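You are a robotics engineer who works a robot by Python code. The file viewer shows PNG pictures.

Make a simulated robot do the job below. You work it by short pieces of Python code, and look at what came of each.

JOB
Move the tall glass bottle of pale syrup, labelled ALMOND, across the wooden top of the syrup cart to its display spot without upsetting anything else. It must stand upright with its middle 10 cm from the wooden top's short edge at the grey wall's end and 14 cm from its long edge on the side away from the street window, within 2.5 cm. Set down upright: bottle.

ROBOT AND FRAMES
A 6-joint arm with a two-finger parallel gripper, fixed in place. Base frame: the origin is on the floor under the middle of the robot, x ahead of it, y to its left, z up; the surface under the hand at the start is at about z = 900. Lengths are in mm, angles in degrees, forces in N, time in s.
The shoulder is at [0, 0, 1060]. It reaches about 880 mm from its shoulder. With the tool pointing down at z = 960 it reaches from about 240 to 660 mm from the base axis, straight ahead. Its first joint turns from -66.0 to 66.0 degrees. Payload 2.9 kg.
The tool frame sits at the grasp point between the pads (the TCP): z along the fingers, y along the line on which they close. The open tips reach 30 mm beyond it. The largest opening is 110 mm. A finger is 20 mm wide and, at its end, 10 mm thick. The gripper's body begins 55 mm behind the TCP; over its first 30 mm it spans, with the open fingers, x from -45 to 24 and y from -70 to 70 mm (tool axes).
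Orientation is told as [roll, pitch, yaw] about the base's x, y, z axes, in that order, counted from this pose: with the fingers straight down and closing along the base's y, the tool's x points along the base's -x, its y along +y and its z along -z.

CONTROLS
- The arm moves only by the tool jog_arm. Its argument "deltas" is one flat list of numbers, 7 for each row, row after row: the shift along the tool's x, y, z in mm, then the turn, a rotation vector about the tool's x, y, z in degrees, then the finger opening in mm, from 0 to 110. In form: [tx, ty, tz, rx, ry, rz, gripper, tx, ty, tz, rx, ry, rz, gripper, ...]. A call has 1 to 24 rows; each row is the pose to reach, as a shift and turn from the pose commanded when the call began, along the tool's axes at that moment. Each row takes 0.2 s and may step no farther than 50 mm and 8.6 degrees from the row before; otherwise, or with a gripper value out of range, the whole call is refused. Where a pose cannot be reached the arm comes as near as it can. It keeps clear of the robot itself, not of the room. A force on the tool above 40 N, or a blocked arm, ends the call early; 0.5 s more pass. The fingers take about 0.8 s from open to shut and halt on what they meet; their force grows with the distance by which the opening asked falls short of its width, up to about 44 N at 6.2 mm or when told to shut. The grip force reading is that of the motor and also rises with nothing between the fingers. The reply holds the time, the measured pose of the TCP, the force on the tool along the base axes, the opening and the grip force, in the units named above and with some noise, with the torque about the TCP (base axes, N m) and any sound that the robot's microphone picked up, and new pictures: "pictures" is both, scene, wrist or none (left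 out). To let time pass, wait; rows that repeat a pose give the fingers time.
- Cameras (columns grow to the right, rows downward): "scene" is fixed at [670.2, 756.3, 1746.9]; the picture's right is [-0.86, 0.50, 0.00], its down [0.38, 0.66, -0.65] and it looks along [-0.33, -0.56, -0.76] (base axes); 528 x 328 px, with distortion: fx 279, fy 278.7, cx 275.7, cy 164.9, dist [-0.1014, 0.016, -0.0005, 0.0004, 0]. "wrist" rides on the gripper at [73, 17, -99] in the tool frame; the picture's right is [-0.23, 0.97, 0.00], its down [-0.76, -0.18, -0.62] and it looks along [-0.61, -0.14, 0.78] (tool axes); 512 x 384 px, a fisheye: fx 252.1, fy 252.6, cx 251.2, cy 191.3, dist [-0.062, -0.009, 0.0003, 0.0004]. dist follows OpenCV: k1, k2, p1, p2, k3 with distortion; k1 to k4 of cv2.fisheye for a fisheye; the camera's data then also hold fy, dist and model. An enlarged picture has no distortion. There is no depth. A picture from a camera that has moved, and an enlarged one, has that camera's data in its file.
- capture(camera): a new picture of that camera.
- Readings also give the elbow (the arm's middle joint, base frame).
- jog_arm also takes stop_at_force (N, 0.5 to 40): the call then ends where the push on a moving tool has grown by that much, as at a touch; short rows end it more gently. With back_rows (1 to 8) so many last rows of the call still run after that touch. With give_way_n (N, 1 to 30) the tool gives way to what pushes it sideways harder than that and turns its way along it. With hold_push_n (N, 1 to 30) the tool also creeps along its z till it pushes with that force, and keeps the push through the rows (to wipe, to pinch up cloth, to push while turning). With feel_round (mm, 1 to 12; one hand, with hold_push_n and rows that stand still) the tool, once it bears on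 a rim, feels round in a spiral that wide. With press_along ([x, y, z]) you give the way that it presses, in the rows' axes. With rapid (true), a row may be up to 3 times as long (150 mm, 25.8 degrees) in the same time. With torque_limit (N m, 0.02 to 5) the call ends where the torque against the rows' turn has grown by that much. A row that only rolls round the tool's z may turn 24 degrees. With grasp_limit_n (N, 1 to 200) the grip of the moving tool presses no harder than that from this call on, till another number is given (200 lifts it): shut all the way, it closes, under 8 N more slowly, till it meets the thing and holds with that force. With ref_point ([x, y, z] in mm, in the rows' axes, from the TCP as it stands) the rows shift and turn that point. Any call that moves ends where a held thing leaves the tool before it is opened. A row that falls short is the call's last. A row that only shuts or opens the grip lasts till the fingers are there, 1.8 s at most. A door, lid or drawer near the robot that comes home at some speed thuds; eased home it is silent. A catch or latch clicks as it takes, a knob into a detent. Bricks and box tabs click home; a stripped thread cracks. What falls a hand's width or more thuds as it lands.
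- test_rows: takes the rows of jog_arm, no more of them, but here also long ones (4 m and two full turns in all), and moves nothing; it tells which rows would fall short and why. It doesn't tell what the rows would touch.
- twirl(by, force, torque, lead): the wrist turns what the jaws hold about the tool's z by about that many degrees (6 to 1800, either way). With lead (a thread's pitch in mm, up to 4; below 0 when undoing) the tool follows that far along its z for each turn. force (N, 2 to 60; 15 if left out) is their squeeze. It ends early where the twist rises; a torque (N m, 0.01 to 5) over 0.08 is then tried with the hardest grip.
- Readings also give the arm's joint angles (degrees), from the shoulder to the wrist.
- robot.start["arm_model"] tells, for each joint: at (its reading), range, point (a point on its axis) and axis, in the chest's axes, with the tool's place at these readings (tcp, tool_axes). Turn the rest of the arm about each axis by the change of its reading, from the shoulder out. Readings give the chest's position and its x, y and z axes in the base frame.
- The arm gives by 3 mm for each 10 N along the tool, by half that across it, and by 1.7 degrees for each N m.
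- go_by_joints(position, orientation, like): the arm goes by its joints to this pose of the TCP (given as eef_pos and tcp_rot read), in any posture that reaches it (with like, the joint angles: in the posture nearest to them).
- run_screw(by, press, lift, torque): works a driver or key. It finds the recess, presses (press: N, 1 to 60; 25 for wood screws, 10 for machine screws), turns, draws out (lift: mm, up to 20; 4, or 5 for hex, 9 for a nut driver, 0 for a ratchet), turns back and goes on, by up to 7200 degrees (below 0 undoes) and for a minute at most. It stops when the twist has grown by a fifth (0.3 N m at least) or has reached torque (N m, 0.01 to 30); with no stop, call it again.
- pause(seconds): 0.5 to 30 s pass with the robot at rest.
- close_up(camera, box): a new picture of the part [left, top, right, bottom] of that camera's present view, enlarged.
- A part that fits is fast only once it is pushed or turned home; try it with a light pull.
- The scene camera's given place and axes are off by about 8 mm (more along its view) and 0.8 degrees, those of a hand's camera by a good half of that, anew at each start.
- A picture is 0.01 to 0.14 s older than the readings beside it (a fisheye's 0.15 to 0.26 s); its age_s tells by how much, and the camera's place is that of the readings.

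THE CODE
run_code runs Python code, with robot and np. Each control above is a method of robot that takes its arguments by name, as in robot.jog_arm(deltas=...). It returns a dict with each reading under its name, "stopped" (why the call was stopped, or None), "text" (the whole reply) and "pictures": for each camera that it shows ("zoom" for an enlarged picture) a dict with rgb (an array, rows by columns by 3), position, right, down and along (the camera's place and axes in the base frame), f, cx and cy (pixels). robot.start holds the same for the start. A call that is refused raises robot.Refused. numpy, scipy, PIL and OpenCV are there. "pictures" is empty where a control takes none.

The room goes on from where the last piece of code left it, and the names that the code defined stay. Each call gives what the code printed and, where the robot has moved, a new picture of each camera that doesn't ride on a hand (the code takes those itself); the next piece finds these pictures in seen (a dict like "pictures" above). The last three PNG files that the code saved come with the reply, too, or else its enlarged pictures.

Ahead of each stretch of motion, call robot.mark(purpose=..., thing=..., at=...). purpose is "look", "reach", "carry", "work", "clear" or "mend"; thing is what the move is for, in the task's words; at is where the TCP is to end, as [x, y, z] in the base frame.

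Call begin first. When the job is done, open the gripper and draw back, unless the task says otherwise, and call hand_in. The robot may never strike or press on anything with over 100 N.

Request:
begin()

```text
The code runs in /workdir/runs/start0.
t: 0.0
eef_pos: [325.3, -210.4, 1276.7]
tcp_rot: [0.1, 0.0, 0.0]
force: [-0.3, -0.2, 0.0]
moment: [-0.02, -0.03, 0.04]
finger_gap: 110.2
grip_force: 0.0
joint angles: [32.9, 7.9, 0.0, 76.8, 0.0, 95.3, -32.8]
elbow: [65.1, -43.1, 1420.0]
chest position: [-0.9, 0.1, 1061.2]
chest axes: [[1.0, -0.0004, 0.0], [0.0004, 1.0, 0.0], [0.0, 0.0, 1.0]]
at 0 s; pictures: scene
```

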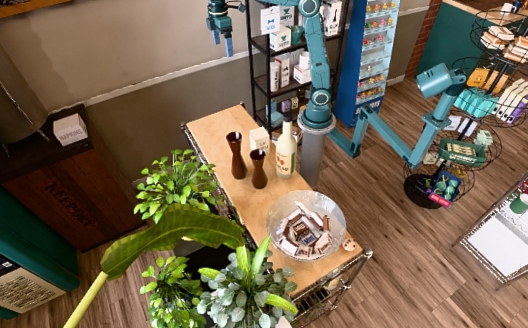

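```python
from PIL import Image
import cv2
print(robot.start.keys())
print(robot.start['arm_model'])
p=robot.start['pictures']['scene']
print({k:v for k,v in p.items() if k!='rgb'})
def save(p,name,s=1):
    im=Image.fromarray(np.asarray(p['rgb']).astype(np.uint8))
    if s!=1: im=im.resize((int(im.width*s),int(im.height*s)),Image.LANCZOS)
    im.save(name)
S0=p
save(p,'s0.png',3)
w=robot.capture(camera='wrist');W0=w['pictures']['wrist']
print({k:v for k,v in W0.items() if k!='rgb'})
save(W0,'w0.png',2)
z=robot.close_up(camera='scene',box=[170,90,330,210]);Z0=z['pictures']['zoom']
print({k:v for k,v in Z0.items() if k!='rgb'},Z0['rgb'].shape)
save(Z0,'z0.png')
```

```text
dict_keys(['stopped', 'text', 't', 'eef_pos', 'tcp_rot', 'force', 'moment', 'finger_gap', 'grip_force', 'joint angles', 'elbow', 'chest position', 'chest axes', 'pictures', 'arm_model'])
{'at': [32.87, 7.88, 0.0, 76.85, -0.01, 95.27, -32.85], 'range': [[-64.0, 64.0], [-84.0, 118.0], [0.0, 0.0], [2.0, 147.0], [-84.0, 84.0], [-115.0, 115.0], [-172.0, 172.0]], 'point': [[0.0, 0.0, -119.0], [0.0, 0.0, 0.0], [12.7, -8.2, 109.1], [66.5, -42.9, 359.8], [275.1, -177.8, 411.9], [325.8, -210.5, 417.5], [325.8, -210.6, 351.5]], 'axis': [[0.0, 0.0, -1.0], [0.5428, 0.8399, 0.0], [0.0, 0.0, 0.0], [0.5428, 0.8399, 0.0], [0.0773, -0.0499, -0.9958], [0.5427, 0.8399, 0.0], [0.0002, -0.0001, -1.0]], 'slides': [False, False, False, False, False, False, False], 'tcp': [325.8, -210.6, 216.5], 'tool_axes': [[-1.0, 0.0003, -0.0002], [0.0003, 1.0, -0.0001], [0.0002, -0.0001, -1.0]]}
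{'position': array([ 670.2,  756.3, 1746.9]), 'right': array([-0.865 ,  0.5018,  0.    ]), 'down': array([ 0.3809,  0.6567, -0.6509]), 'along': array([-0.3266, -0.563 , -0.7592]), 'f': 279.0, 'cx': 275.7, 'cy': 164.9, 'fy': 278.7, 'dist': array([-0.1014,  0.016 , -0.0005,  0.0004,  0.    ]), 'model': 'radial', 'age_s': 0.02}
{'position': array([ 252.6, -193.7, 1375.6]), 'right': array([2.279e-01, 9.737e-01, 4.000e-04]), 'down': array([ 0.7609, -0.1784,  0.6238]), 'along': array([ 0.6075, -0.1418, -0.7816]), 'f': 252.1, 'cx': 251.2, 'cy': 191.3, 'fy': 252.6, 'dist': array([-0.062 , -0.009 ,  0.0003,  0.0004]), 'model': 'fisheye', 'age_s': 0.234}
{'position': array([ 670.2,  756.3, 1746.9]), 'right': array([-0.865 ,  0.5018,  0.    ]), 'down': array([ 0.3809,  0.6567, -0.6509]), 'along': array([-0.3266, -0.563 , -0.7592]), 'f': 747.3, 'cx': 335.1, 'cy': 205.1, 'age_s': 0.02} (328, 528, 3)
at 0 s; pictures: s0.png, w0.png, z0.png
```

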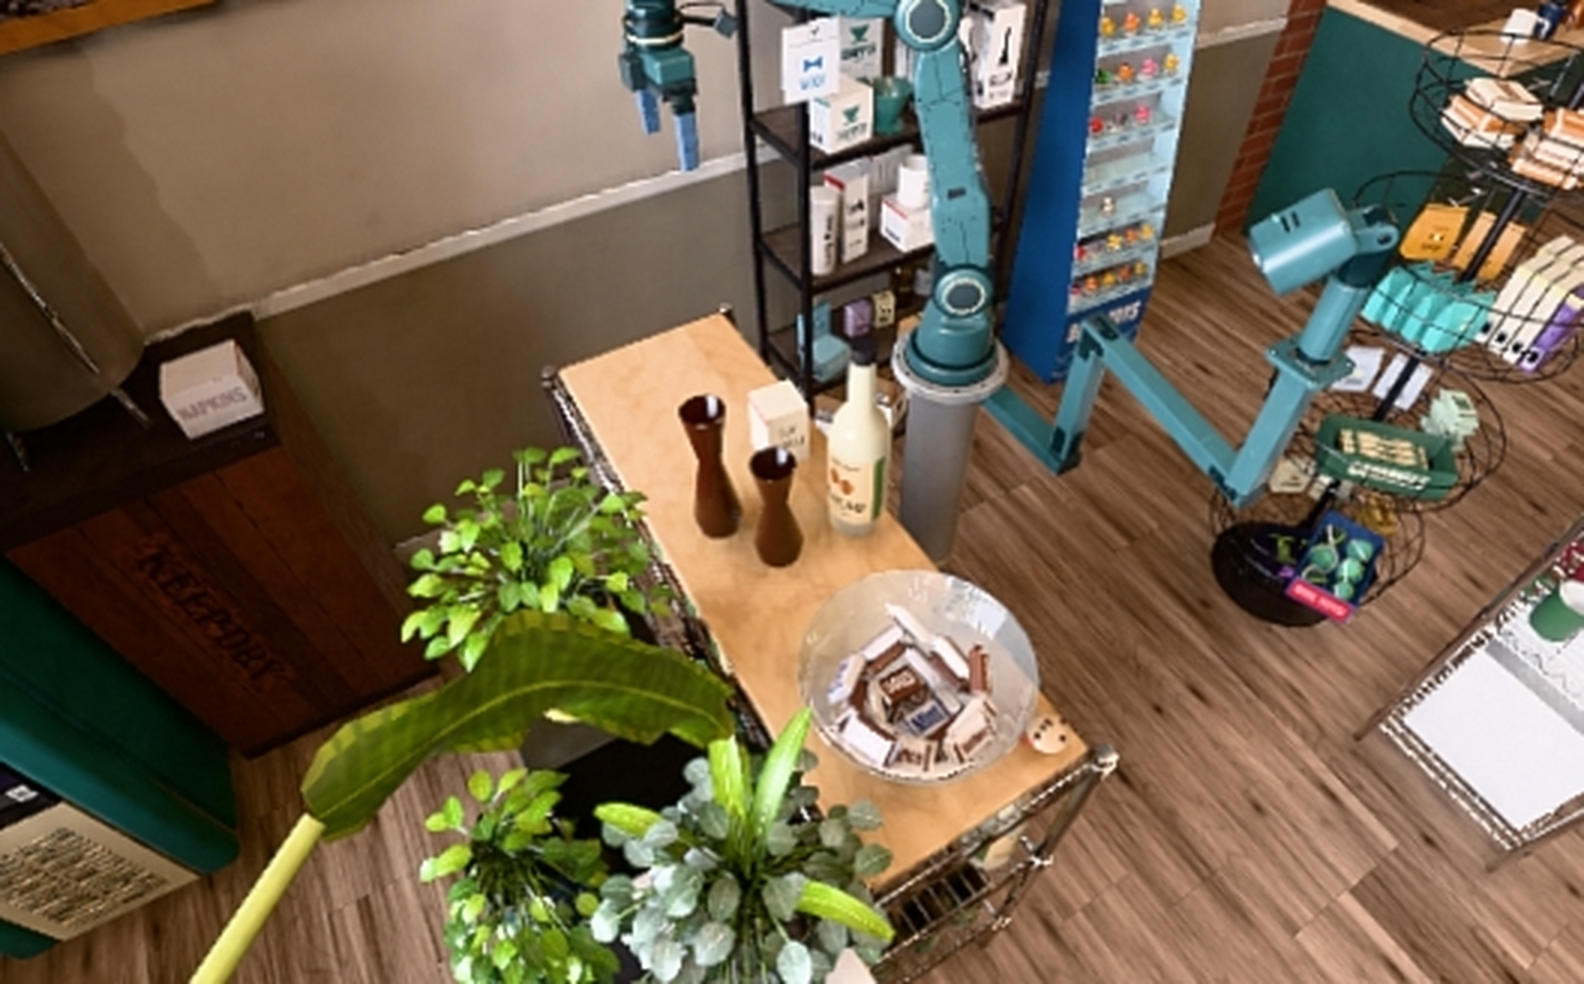

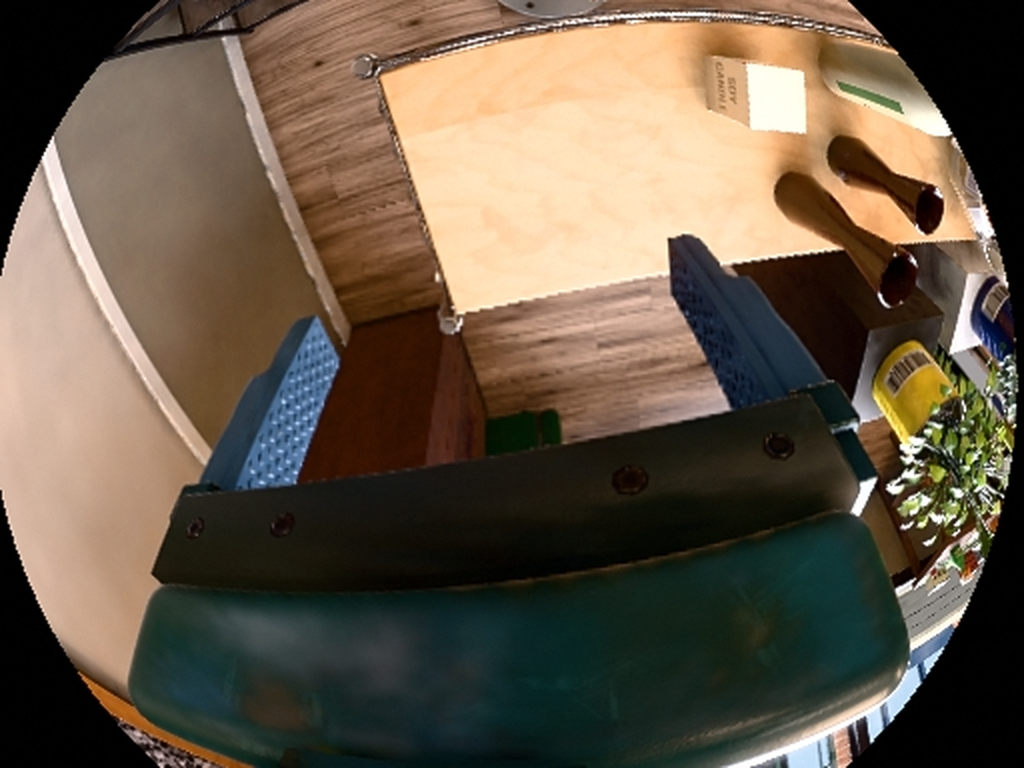

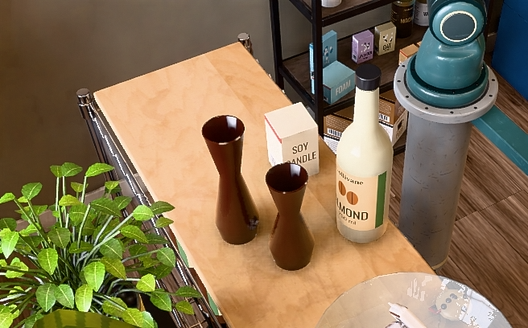

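```python
def zoom(cam,box,name,s=2):
    z=robot.close_up(camera=cam,box=box)['pictures']['zoom']
    save(z,name,s); print(name,{k:v for k,v in z.items() if k!='rgb'},z['rgb'].shape)
    return z
Z1=zoom('scene',[232,113,344,183],'z1.png',3)
Z2=zoom('scene',[170,90,258,145],'z2.png',3)
Z3=zoom('wrist',[380,240,512,384],'z3.png',2)
```

```text
z1.png {'position': array([ 670.2,  756.3, 1746.9]), 'right': array([-0.865 ,  0.5018,  0.    ]), 'down': array([ 0.3809,  0.6567, -0.6509]), 'along': array([-0.3266, -0.563 , -0.7592]), 'f': 1297.8, 'cx': 206.0, 'cy': 243.6, 'age_s': 0.02} (328, 528, 3)
z2.png {'position': array([ 670.2,  756.3, 1746.9]), 'right': array([-0.865 ,  0.5018,  0.    ]), 'down': array([ 0.3809,  0.6567, -0.6509]), 'along': array([-0.3266, -0.563 , -0.7592]), 'f': 1616.6, 'cx': 628.4, 'cy': 444.0, 'age_s': 0.02} (328, 528, 3)
z3.png {'position': array([ 252.6, -193.7, 1375.6]), 'right': array([2.279e-01, 9.737e-01, 4.000e-04]), 'down': array([ 0.7609, -0.1784,  0.6238]), 'along': array([ 0.6075, -0.1418, -0.7816]), 'f': 266.0, 'cx': -58.7, 'cy': -58.7, 'age_s': 0.234} (512, 512, 3)
at 0 s; pictures: z1.png, z2.png, z3.png
```

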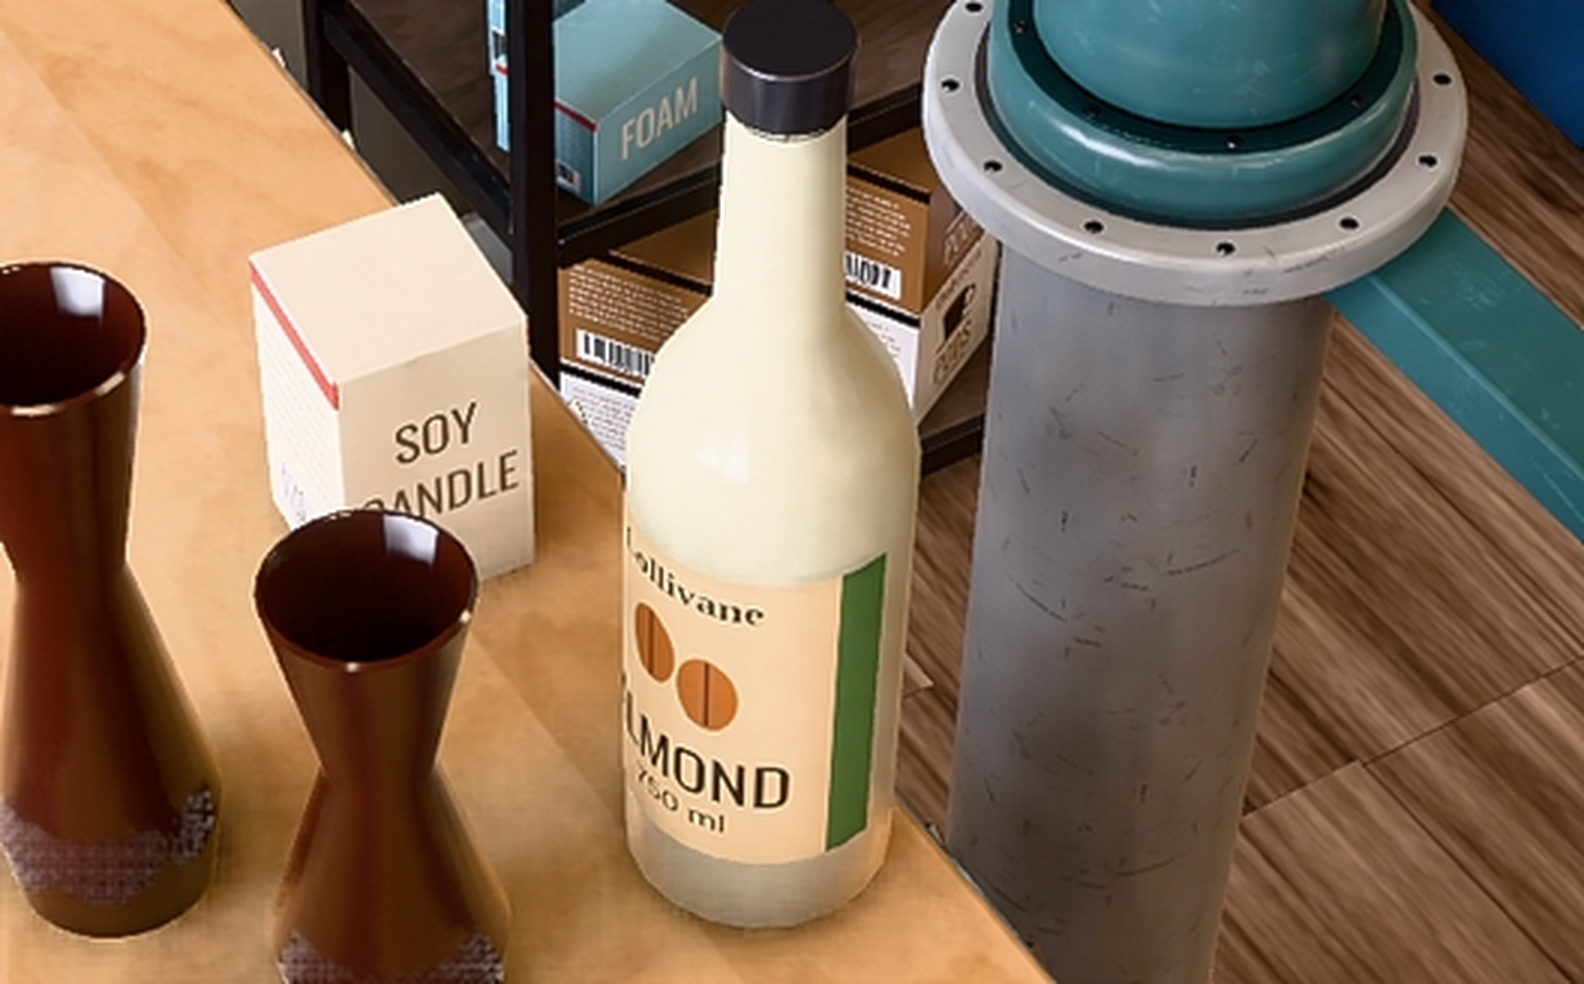

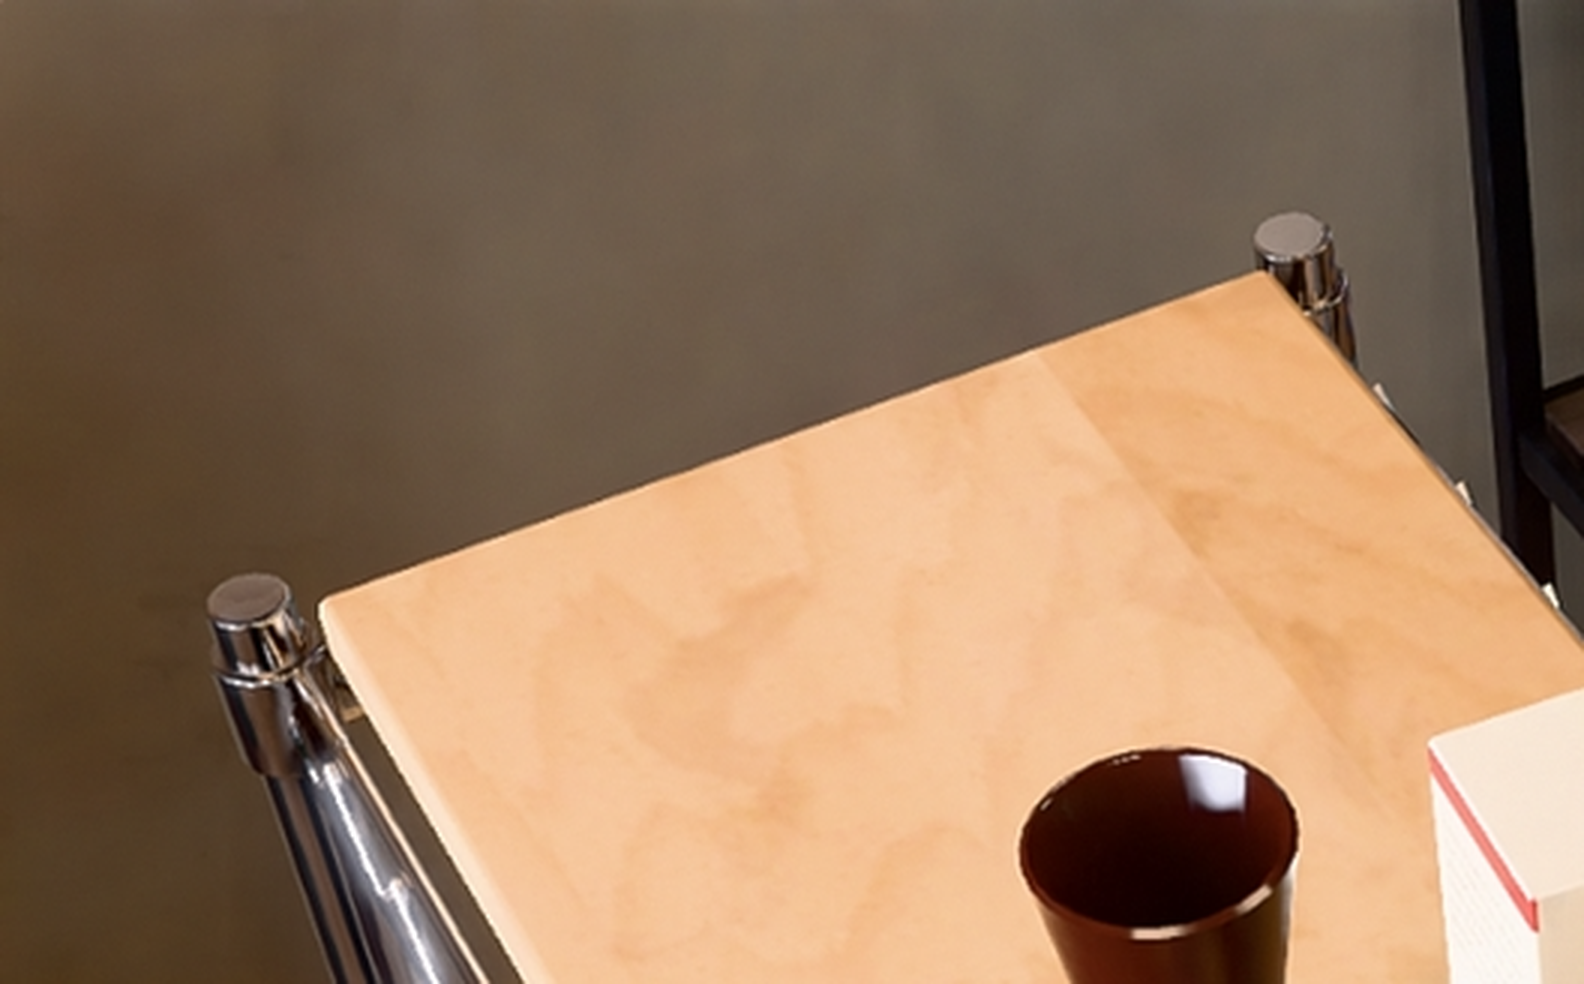

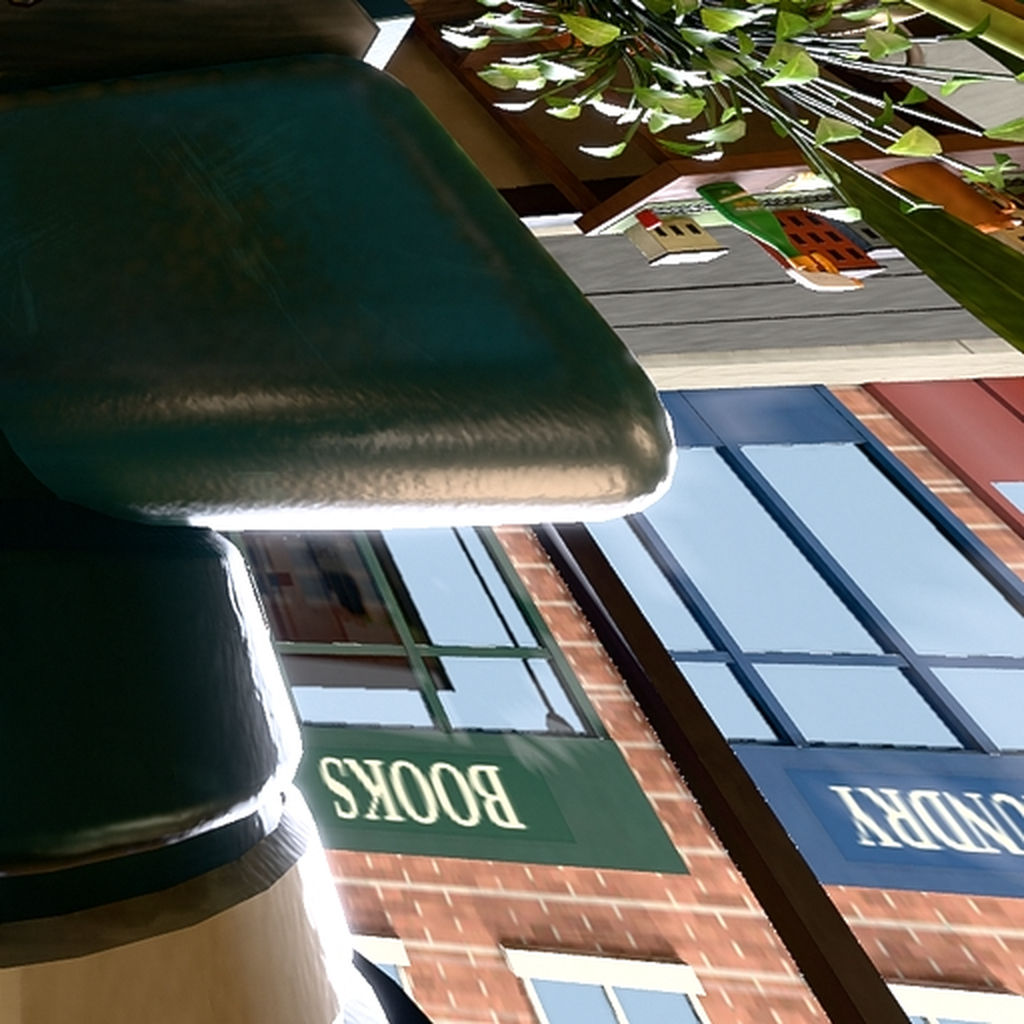

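```python
def ray(p,u,v,s=1):
    u=(u+.5)/s-.5; v=(v+.5)/s-.5
    K=np.array([[p['f'],0,p['cx']],[0,p.get('fy',p['f']),p['cy']],[0,0,1]])
    pt=np.array([[[u,v]]],float)
    if p.get('model')=='fisheye': xy=cv2.fisheye.undistortPoints(pt,K,np.array(p['dist']))[0,0]
    elif 'dist' in p: xy=cv2.undistortPoints(pt,K,np.array(p['dist']))[0,0]
    else: xy=np.array([(u-K[0,2])/K[0,0],(v-K[1,2])/K[1,1]])
    d=xy[0]*np.array(p['right'])+xy[1]*np.array(p['down'])+np.array(p['along'])
    return np.array(p['position'],float),d/np.linalg.norm(d)
def onz(r,z):
    o,d=r; return o+d*(z-o[2])/d[2]
def tri(*rs):
    A=np.zeros((3,3));b=np.zeros(3)
    for o,d in rs:
        M=np.eye(3)-np.outer(d,d);A+=M;b+=M@o
    x=np.linalg.solve(A,b)
    return x,[round(float(np.linalg.norm(np.cross(x-o,d))),1) for o,d in rs]
def proj(p,X,s=1):
    X=np.atleast_2d(X).astype(float)-p['position']
    c=np.stack([X@p['right'],X@p['down'],X@p['along']],1)
    K=np.array([[p['f'],0,p['cx']],[0,p.get('fy',p['f']),p['cy']],[0,0,1]])
    if p.get('model')=='fisheye': uv=cv2.fisheye.projectPoints(c[None],np.zeros(3),np.zeros(3),K,np.array(p['dist']))[0].reshape(-1,2)
    else: uv=cv2.projectPoints(c,np.zeros(3),np.zeros(3),K,np.array(p.get('dist',np.zeros(5))))[0].reshape(-1,2)
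    return (uv+.5)*s-.5
np.set_printoptions(precision=1,suppress=True)
print(onz(ray(Z2,1264,271,3),900),onz(ray(Z2,324,601,3),900))
print(onz(ray(W0,380,74,2),900),onz(ray(W0,455,315,2),900))
Z4=zoom('wrist',[160,5,320,175],'z4.png',2)
Z5=zoom('wrist',[335,5,495,165],'z5.png',2)
Z6=zoom('scene',[260,200,400,310],'z6.png',3)
```

```text
[ 259.5 -302.8  900. ] [ 535.1 -299.2  900. ]
[ 240.6 -307.5  900. ] [ 517.1 -309.5  900. ]
z4.png {'position': array([ 252.6, -193.7, 1375.6]), 'right': array([0.2, 1. , 0. ]), 'down': array([ 0.8, -0.2,  0.6]), 'along': array([ 0.6, -0.1, -0.8]), 'f': 516.9, 'cx': 292.6, 'cy': 545.4, 'age_s': 0.234} (512, 512, 3)
z5.png {'position': array([ 252.6, -193.7, 1375.6]), 'right': array([0.2, 1. , 0. ]), 'down': array([ 0.8, -0.2,  0.6]), 'along': array([ 0.6, -0.1, -0.8]), 'f': 251.6, 'cx': -27.7, 'cy': 539.4, 'age_s': 0.234} (512, 512, 3)
z6.png {'position': array([ 670.2,  756.3, 1746.9]), 'right': array([-0.9,  0.5,  0. ]), 'down': array([ 0.4,  0.7, -0.7]), 'along': array([-0.3, -0.6, -0.8]), 'f': 780.2, 'cx': 103.9, 'cy': -98.7, 'age_s': 0.02} (328, 528, 3)
at 0 s; pictures: z4.png, z5.png, z6.png
```

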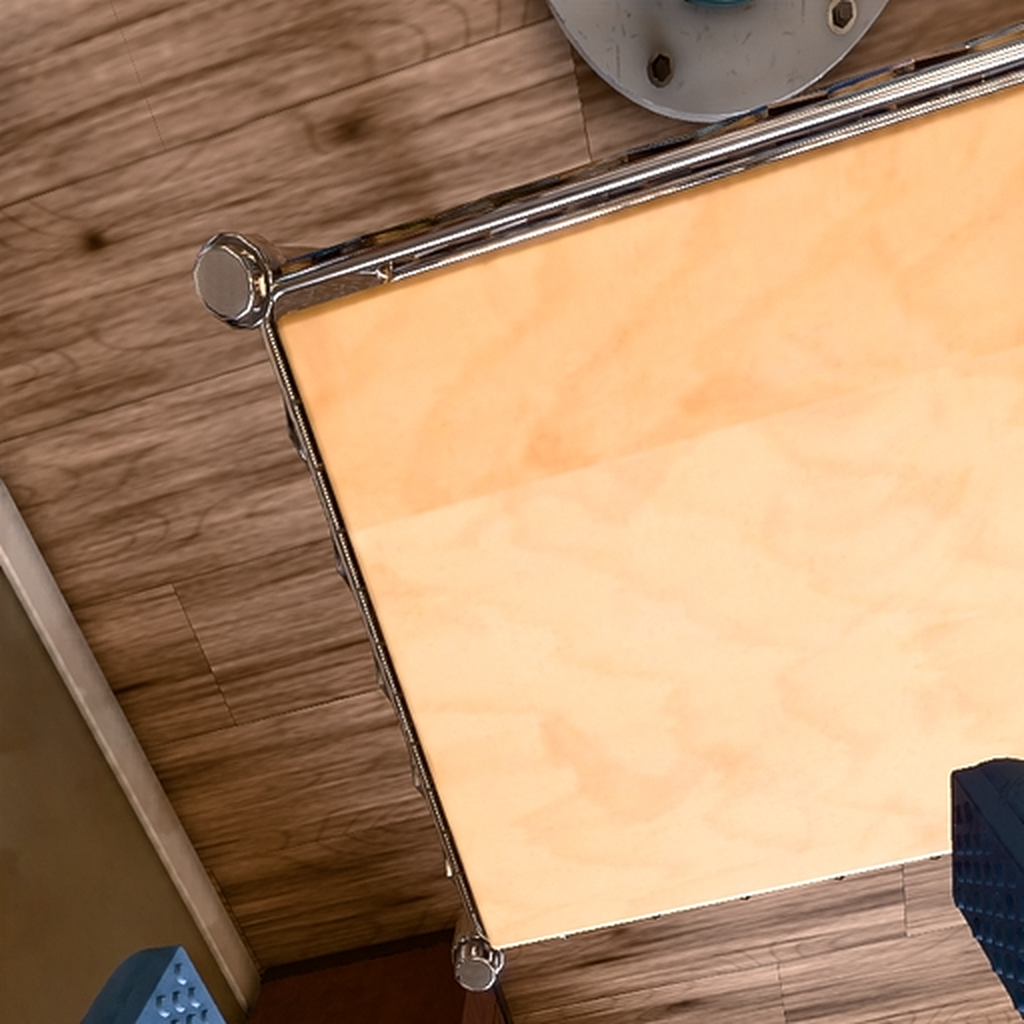

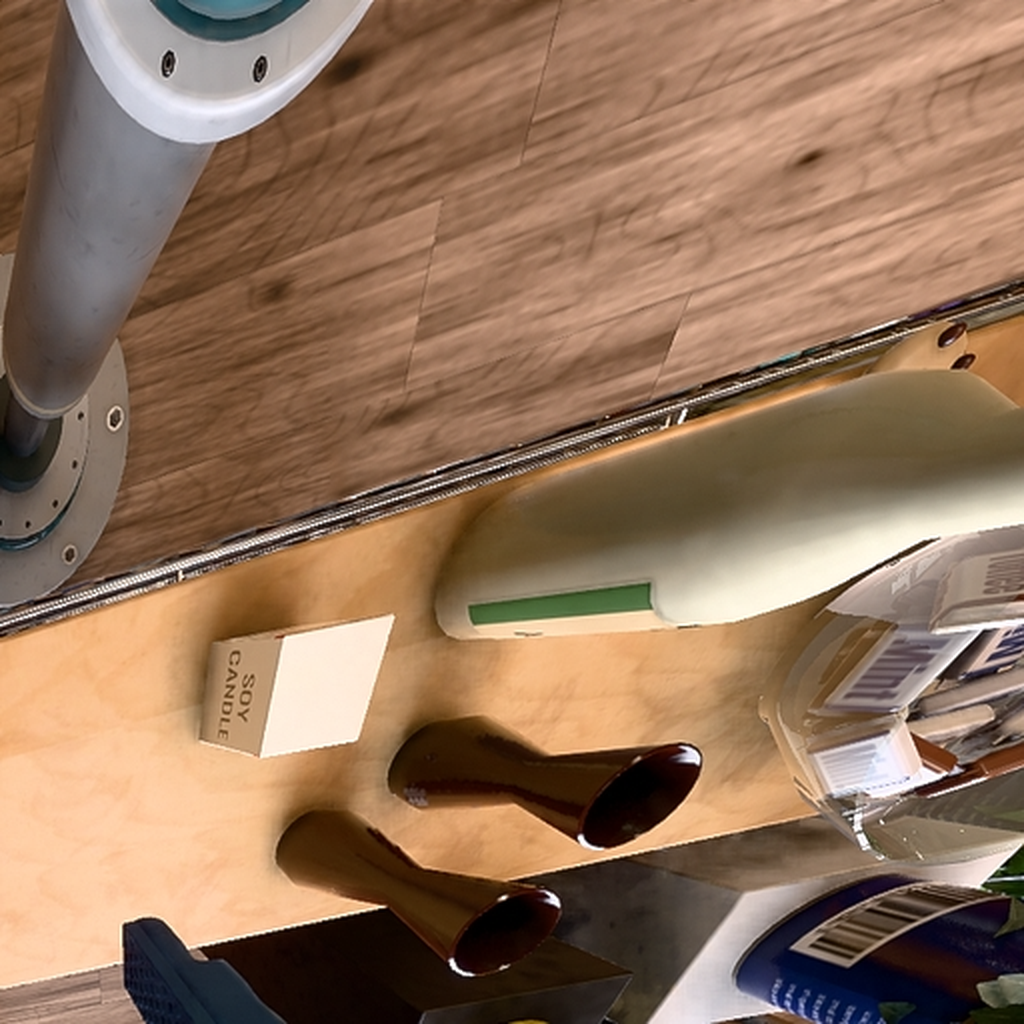

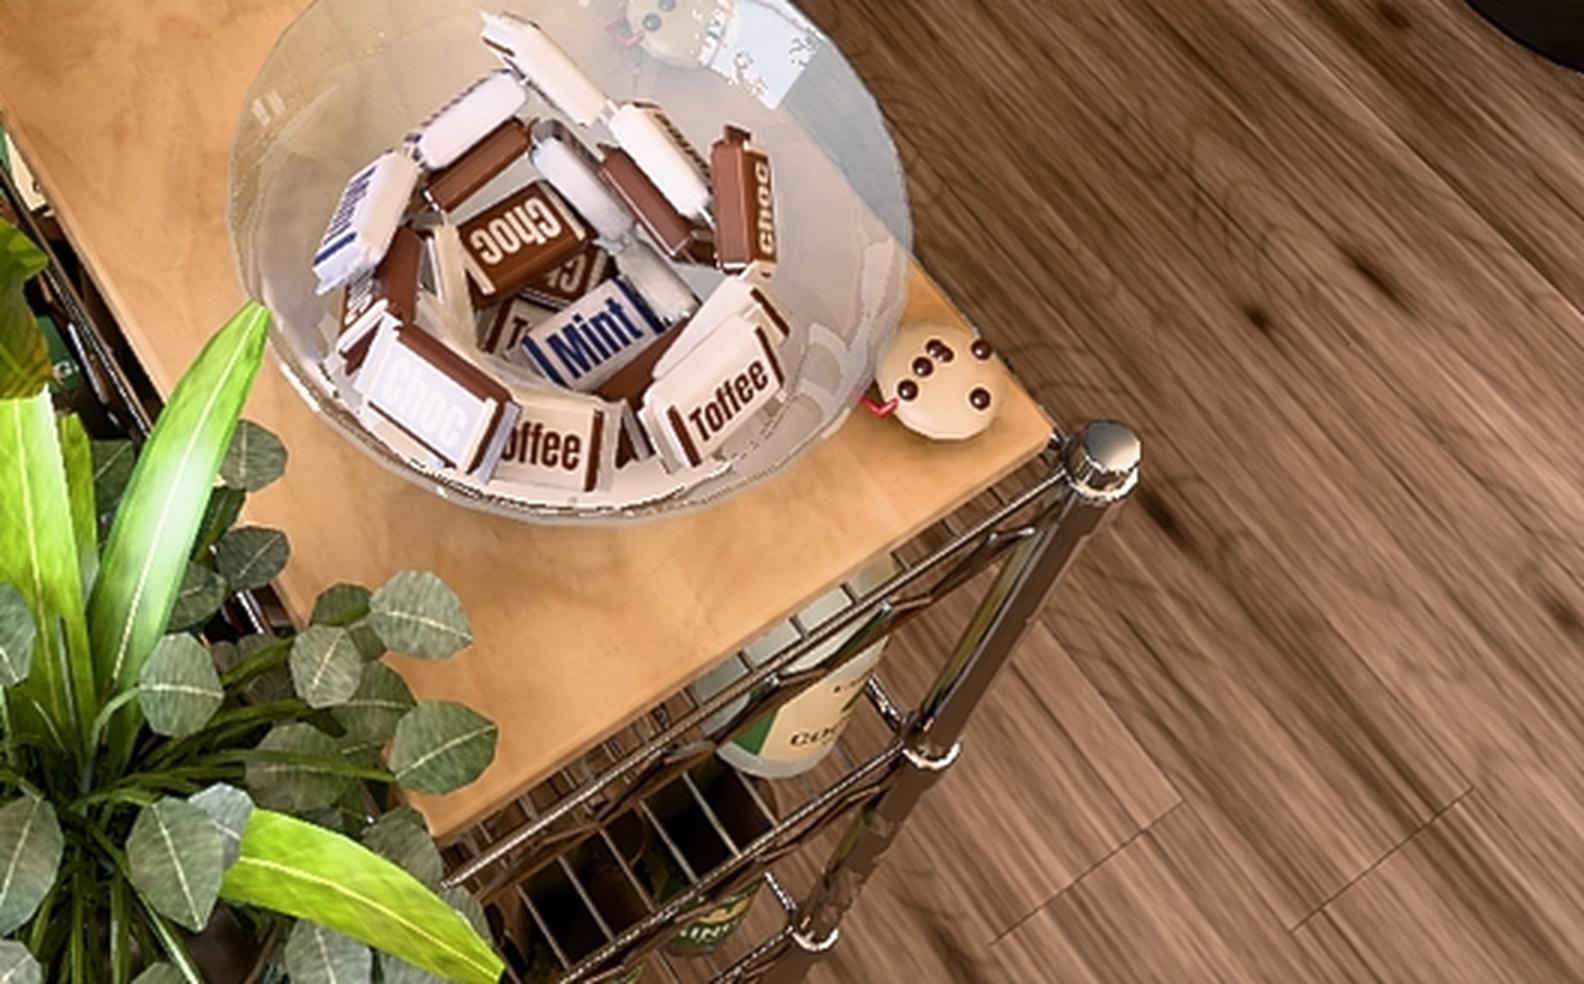

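```python
np.set_printoptions(precision=3,suppress=True)
Z7=zoom('scene',[180,5,268,60],'z7.png',3)
Z8=zoom('scene',[270,85,358,140],'z8.png',3)
Z9=zoom('wrist',[420,0,512,92],'z9.png',2)
```

```text
z7.png {'position': array([ 670.2,  756.3, 1746.9]), 'right': array([-0.865,  0.502,  0.   ]), 'down': array([ 0.381,  0.657, -0.651]), 'along': array([-0.327, -0.563, -0.759]), 'f': 1500.6, 'cx': 554.5, 'cy': 901.3, 'age_s': 0.02} (328, 528, 3)
z8.png {'position': array([ 670.2,  756.3, 1746.9]), 'right': array([-0.865,  0.502,  0.   ]), 'down': array([ 0.381,  0.657, -0.651]), 'along': array([-0.327, -0.563, -0.759]), 'f': 1625.0, 'cx': 37.0, 'cy': 473.5, 'age_s': 0.02} (328, 528, 3)
z9.png {'position': array([ 252.6, -193.7, 1375.6]), 'right': array([0.228, 0.974, 0.   ]), 'down': array([ 0.761, -0.178,  0.624]), 'along': array([ 0.608, -0.142, -0.782]), 'f': 318.1, 'cx': -170.3, 'cy': 682.0, 'age_s': 0.234} (512, 512, 3)
at 0 s; pictures: z7.png, z8.png, z9.png
```

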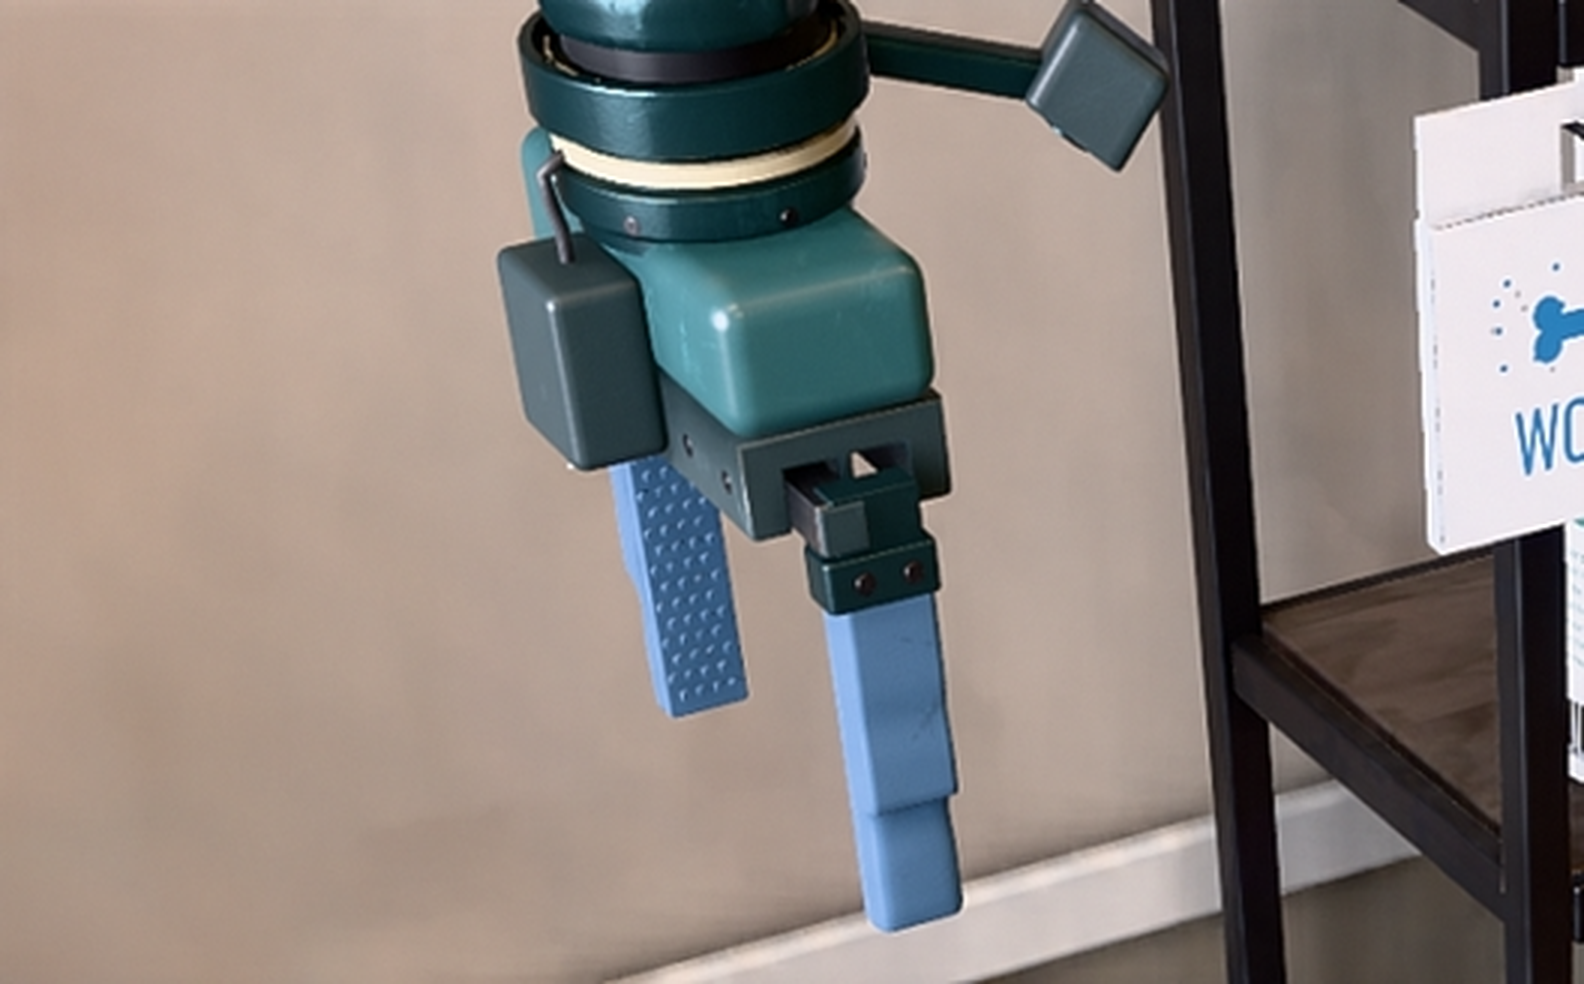

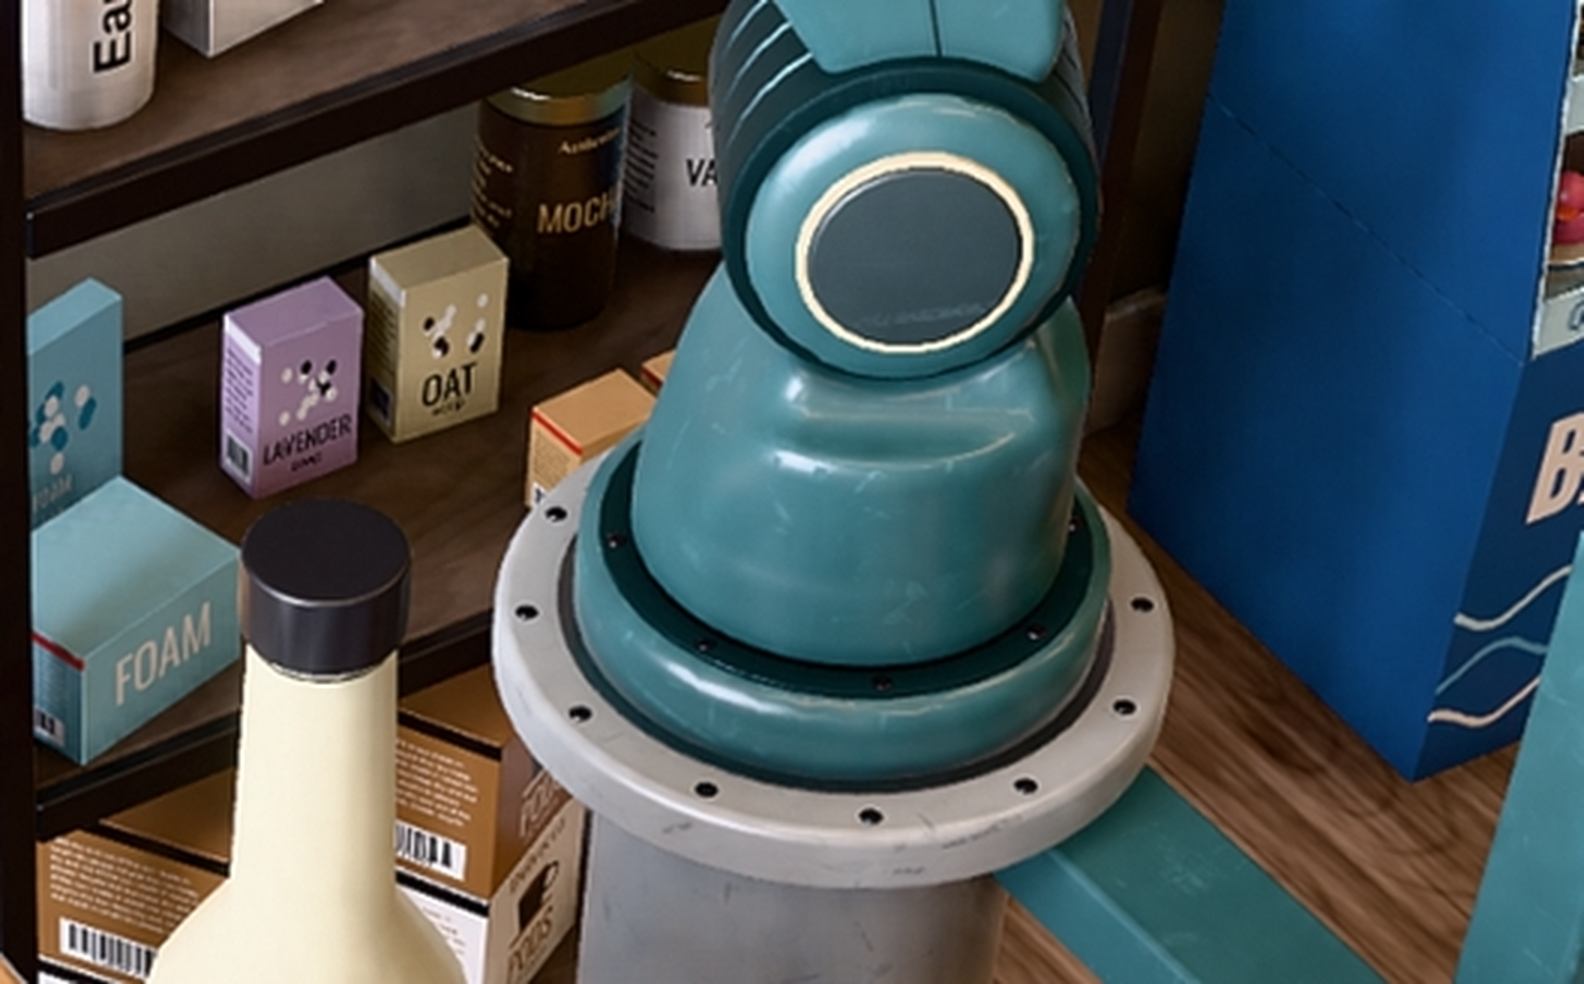

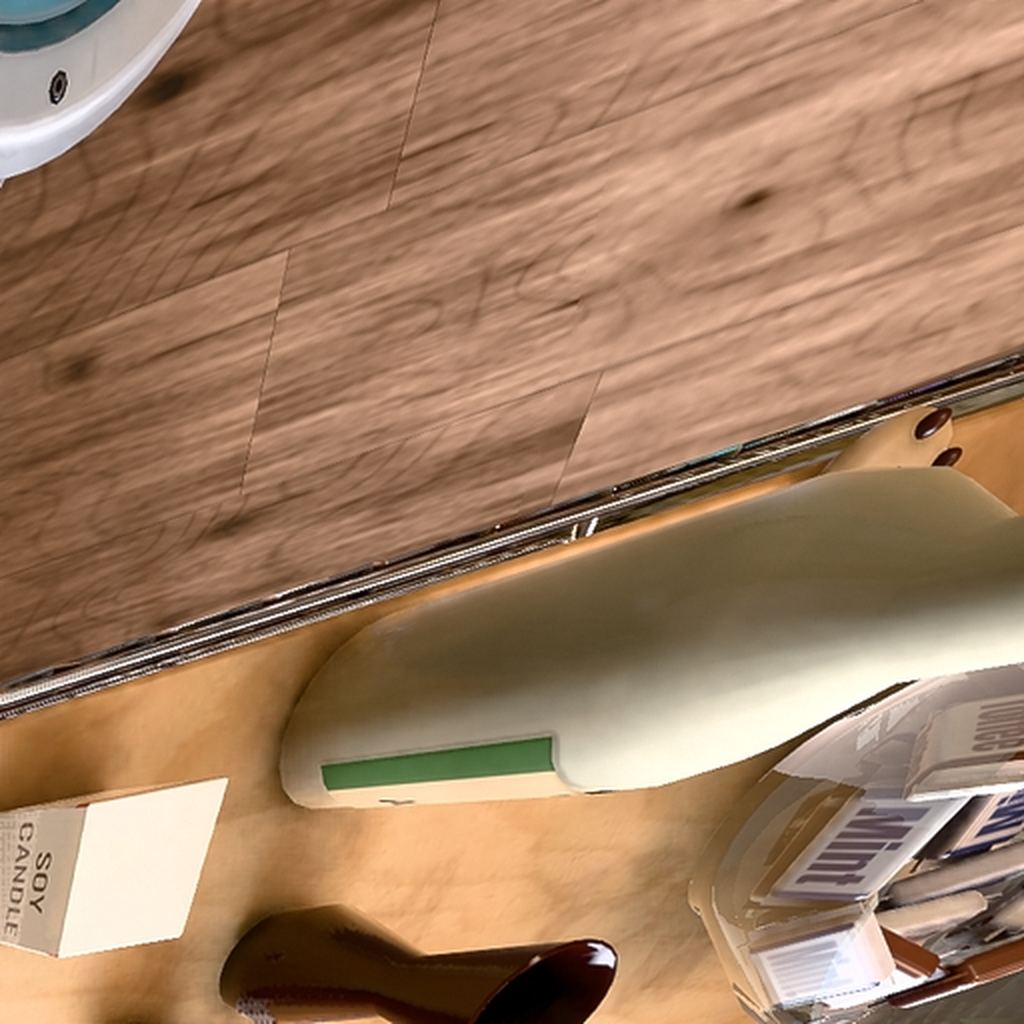

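```python
from scipy.spatial.transform import Rotation as Ro
from scipy.optimize import least_squares
R0=np.diag([-1.,1,-1])
def Rof(rpy): return Ro.from_euler('xyz',rpy,degrees=True).as_matrix()@R0
T0=np.array([325.3,-210.4,1276.7]);Rt0=Rof([0.03,0,0])
def corr(p,c,Rt=None):
    q=dict(p); t=np.array(c[:3]); r=np.radians(c[3:6])
    if Rt is not None: t=Rt@t; r=Rt@r
    R=Ro.from_rotvec(r).as_matrix()
    q['position']=p['position']+t
    for k in('right','down','along'): q[k]=R@p[k]
    return q
def ares(p,uv,s,X):
    o,d=ray(p,uv[0],uv[1],s); e=(X-o)/np.linalg.norm(X-o); return (e-d)
for X in ([10,-55,30],[-10,-55,30],[10,55,30],[-10,55,30],[10,65,30],[-10,65,30]):
    P=T0+Rt0@X; print(X,proj(Z7,P,3),proj(Z4,P,2),proj(W0,P,2))
pairs={'A':((Z2,(1264,271),3),(Z4,(276,320),2)),'B':((Z2,(324,601),3),(Z4,(494,949),2)),
'pA':((Z2,(1291,236),3),(Z4,(222,279),2)),'pB':((Z2,(248,598),3),(Z4,(476,972),2)),
'b1':((Z1,(439,194),3),(Z5,(283,637),2)),'b2':((Z1,(250,259),3),(Z5,(260,756),2)),'b3':((Z1,(335,383),3),(Z5,(359,739),2)),'b4':((Z1,(527,316),3),(Z5,(394,614),2))}
for k,(a,b) in pairs.items(): print(k,tri(ray(a[0],*a[1],a[2]),ray(b[0],*b[1],b[2])))
bolts=[(556,513),(526,612),(580,713),(707,790),(871,816),(1026,786),(1124,707),(1142,604)]
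for b in bolts:
    P=onz(ray(Z8,*b,3),941);print(P,np.hypot(*P[:2]),np.degrees(np.arctan2(P[1],P[0])))
for b in [(168,64),(260,69)]:
    P=onz(ray(Z5,*b,2),941);print(P,np.hypot(*P[:2]),np.degrees(np.arctan2(P[1],P[0])))
Z10=zoom('wrist',[120,140,210,230],'z10.png',2)
Z11=zoom('wrist',[310,100,400,190],'z11.png',2)
```

```text
[10, -55, 30] [[799.812 684.887]] [[200.269 953.052]] [[325.528 319.353]]
[-10, -55, 30] [[721.334 704.711]] [[ 258.56  1061.084]] [[349.335 368.888]]
[10, 55, 30] [[992.992 882.96 ]] [[985.212 785.019]] [[681.848 245.64 ]]
[-10, 55, 30] [[910.92  905.301]] [[984.236 918.691]] [[685.068 304.045]]
[10, 65, 30] [[1011.737  902.18 ]] [[1065.798  767.768]] [[712.771 241.39 ]]
[-10, 65, 30] [[929.325 924.773]] [[1058.019  904.213]] [[714.158 299.254]]
A (array([ 247.737, -314.13 ,  888.095]), [6.9, 6.9])
B (array([ 529.818, -311.632,  885.693]), [4.8, 4.8])
pA (array([ 231.869, -329.616,  884.592]), [7.2, 7.2])
pB (array([ 545.732, -327.635,  880.839]), [6.0, 6.0])
b1 (array([283.613,  -3.875, 994.081]), [5.1, 5.1])
b2 (array([342.427,  -7.183, 992.418]), [5.6, 5.6])
b3 (array([346.003,  51.254, 994.518]), [5.0, 5.0])
b4 (array([287.144,  54.092, 994.984]), [4.9, 4.9])
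[ 68.376 -51.85  941.   ] 85.81147609224084 -37.17318149055029
[ 96.756 -22.759 941.   ] 99.39644356854268 -13.236643002065046
[106.342  16.287 941.   ] 107.58196527125638 8.70746025554067
[ 95.207  55.556 941.   ] 110.23080949157928 30.26496586274261
[ 65.992  83.358 941.   ] 106.31811302991277 51.63255203705967
[ 26.734  93.599 941.   ] 97.34172095405415 74.05937565633748
[-12.096  82.395 941.   ] 83.27815662924948 98.35144899375152
[-40.467  53.234 941.   ] 66.8685062316745 127.24132040682048
[ 76.463 -55.341 941.   ] 94.38846790298066 -35.895759338730414
[ 86.439 -17.252 941.   ] 88.14377025284902 -11.286999335013752
z10.png {'position': array([ 252.6, -193.7, 1375.6]), 'right': array([0.228, 0.974, 0.   ]), 'down': array([ 0.761, -0.178,  0.624]), 'along': array([ 0.608, -0.142, -0.782]), 'f': 1182.9, 'cx': 707.4, 'cy': 290.9, 'age_s': 0.234} (512, 512, 3)
z11.png {'position': array([ 252.6, -193.7, 1375.6]), 'right': array([0.228, 0.974, 0.   ]), 'down': array([ 0.761, -0.178,  0.624]), 'along': array([ 0.608, -0.142, -0.782]), 'f': 1014.8, 'cx': -241.8, 'cy': 489.2, 'age_s': 0.234} (512, 512, 3)
at 0 s; pictures: z10.png, z11.png
```

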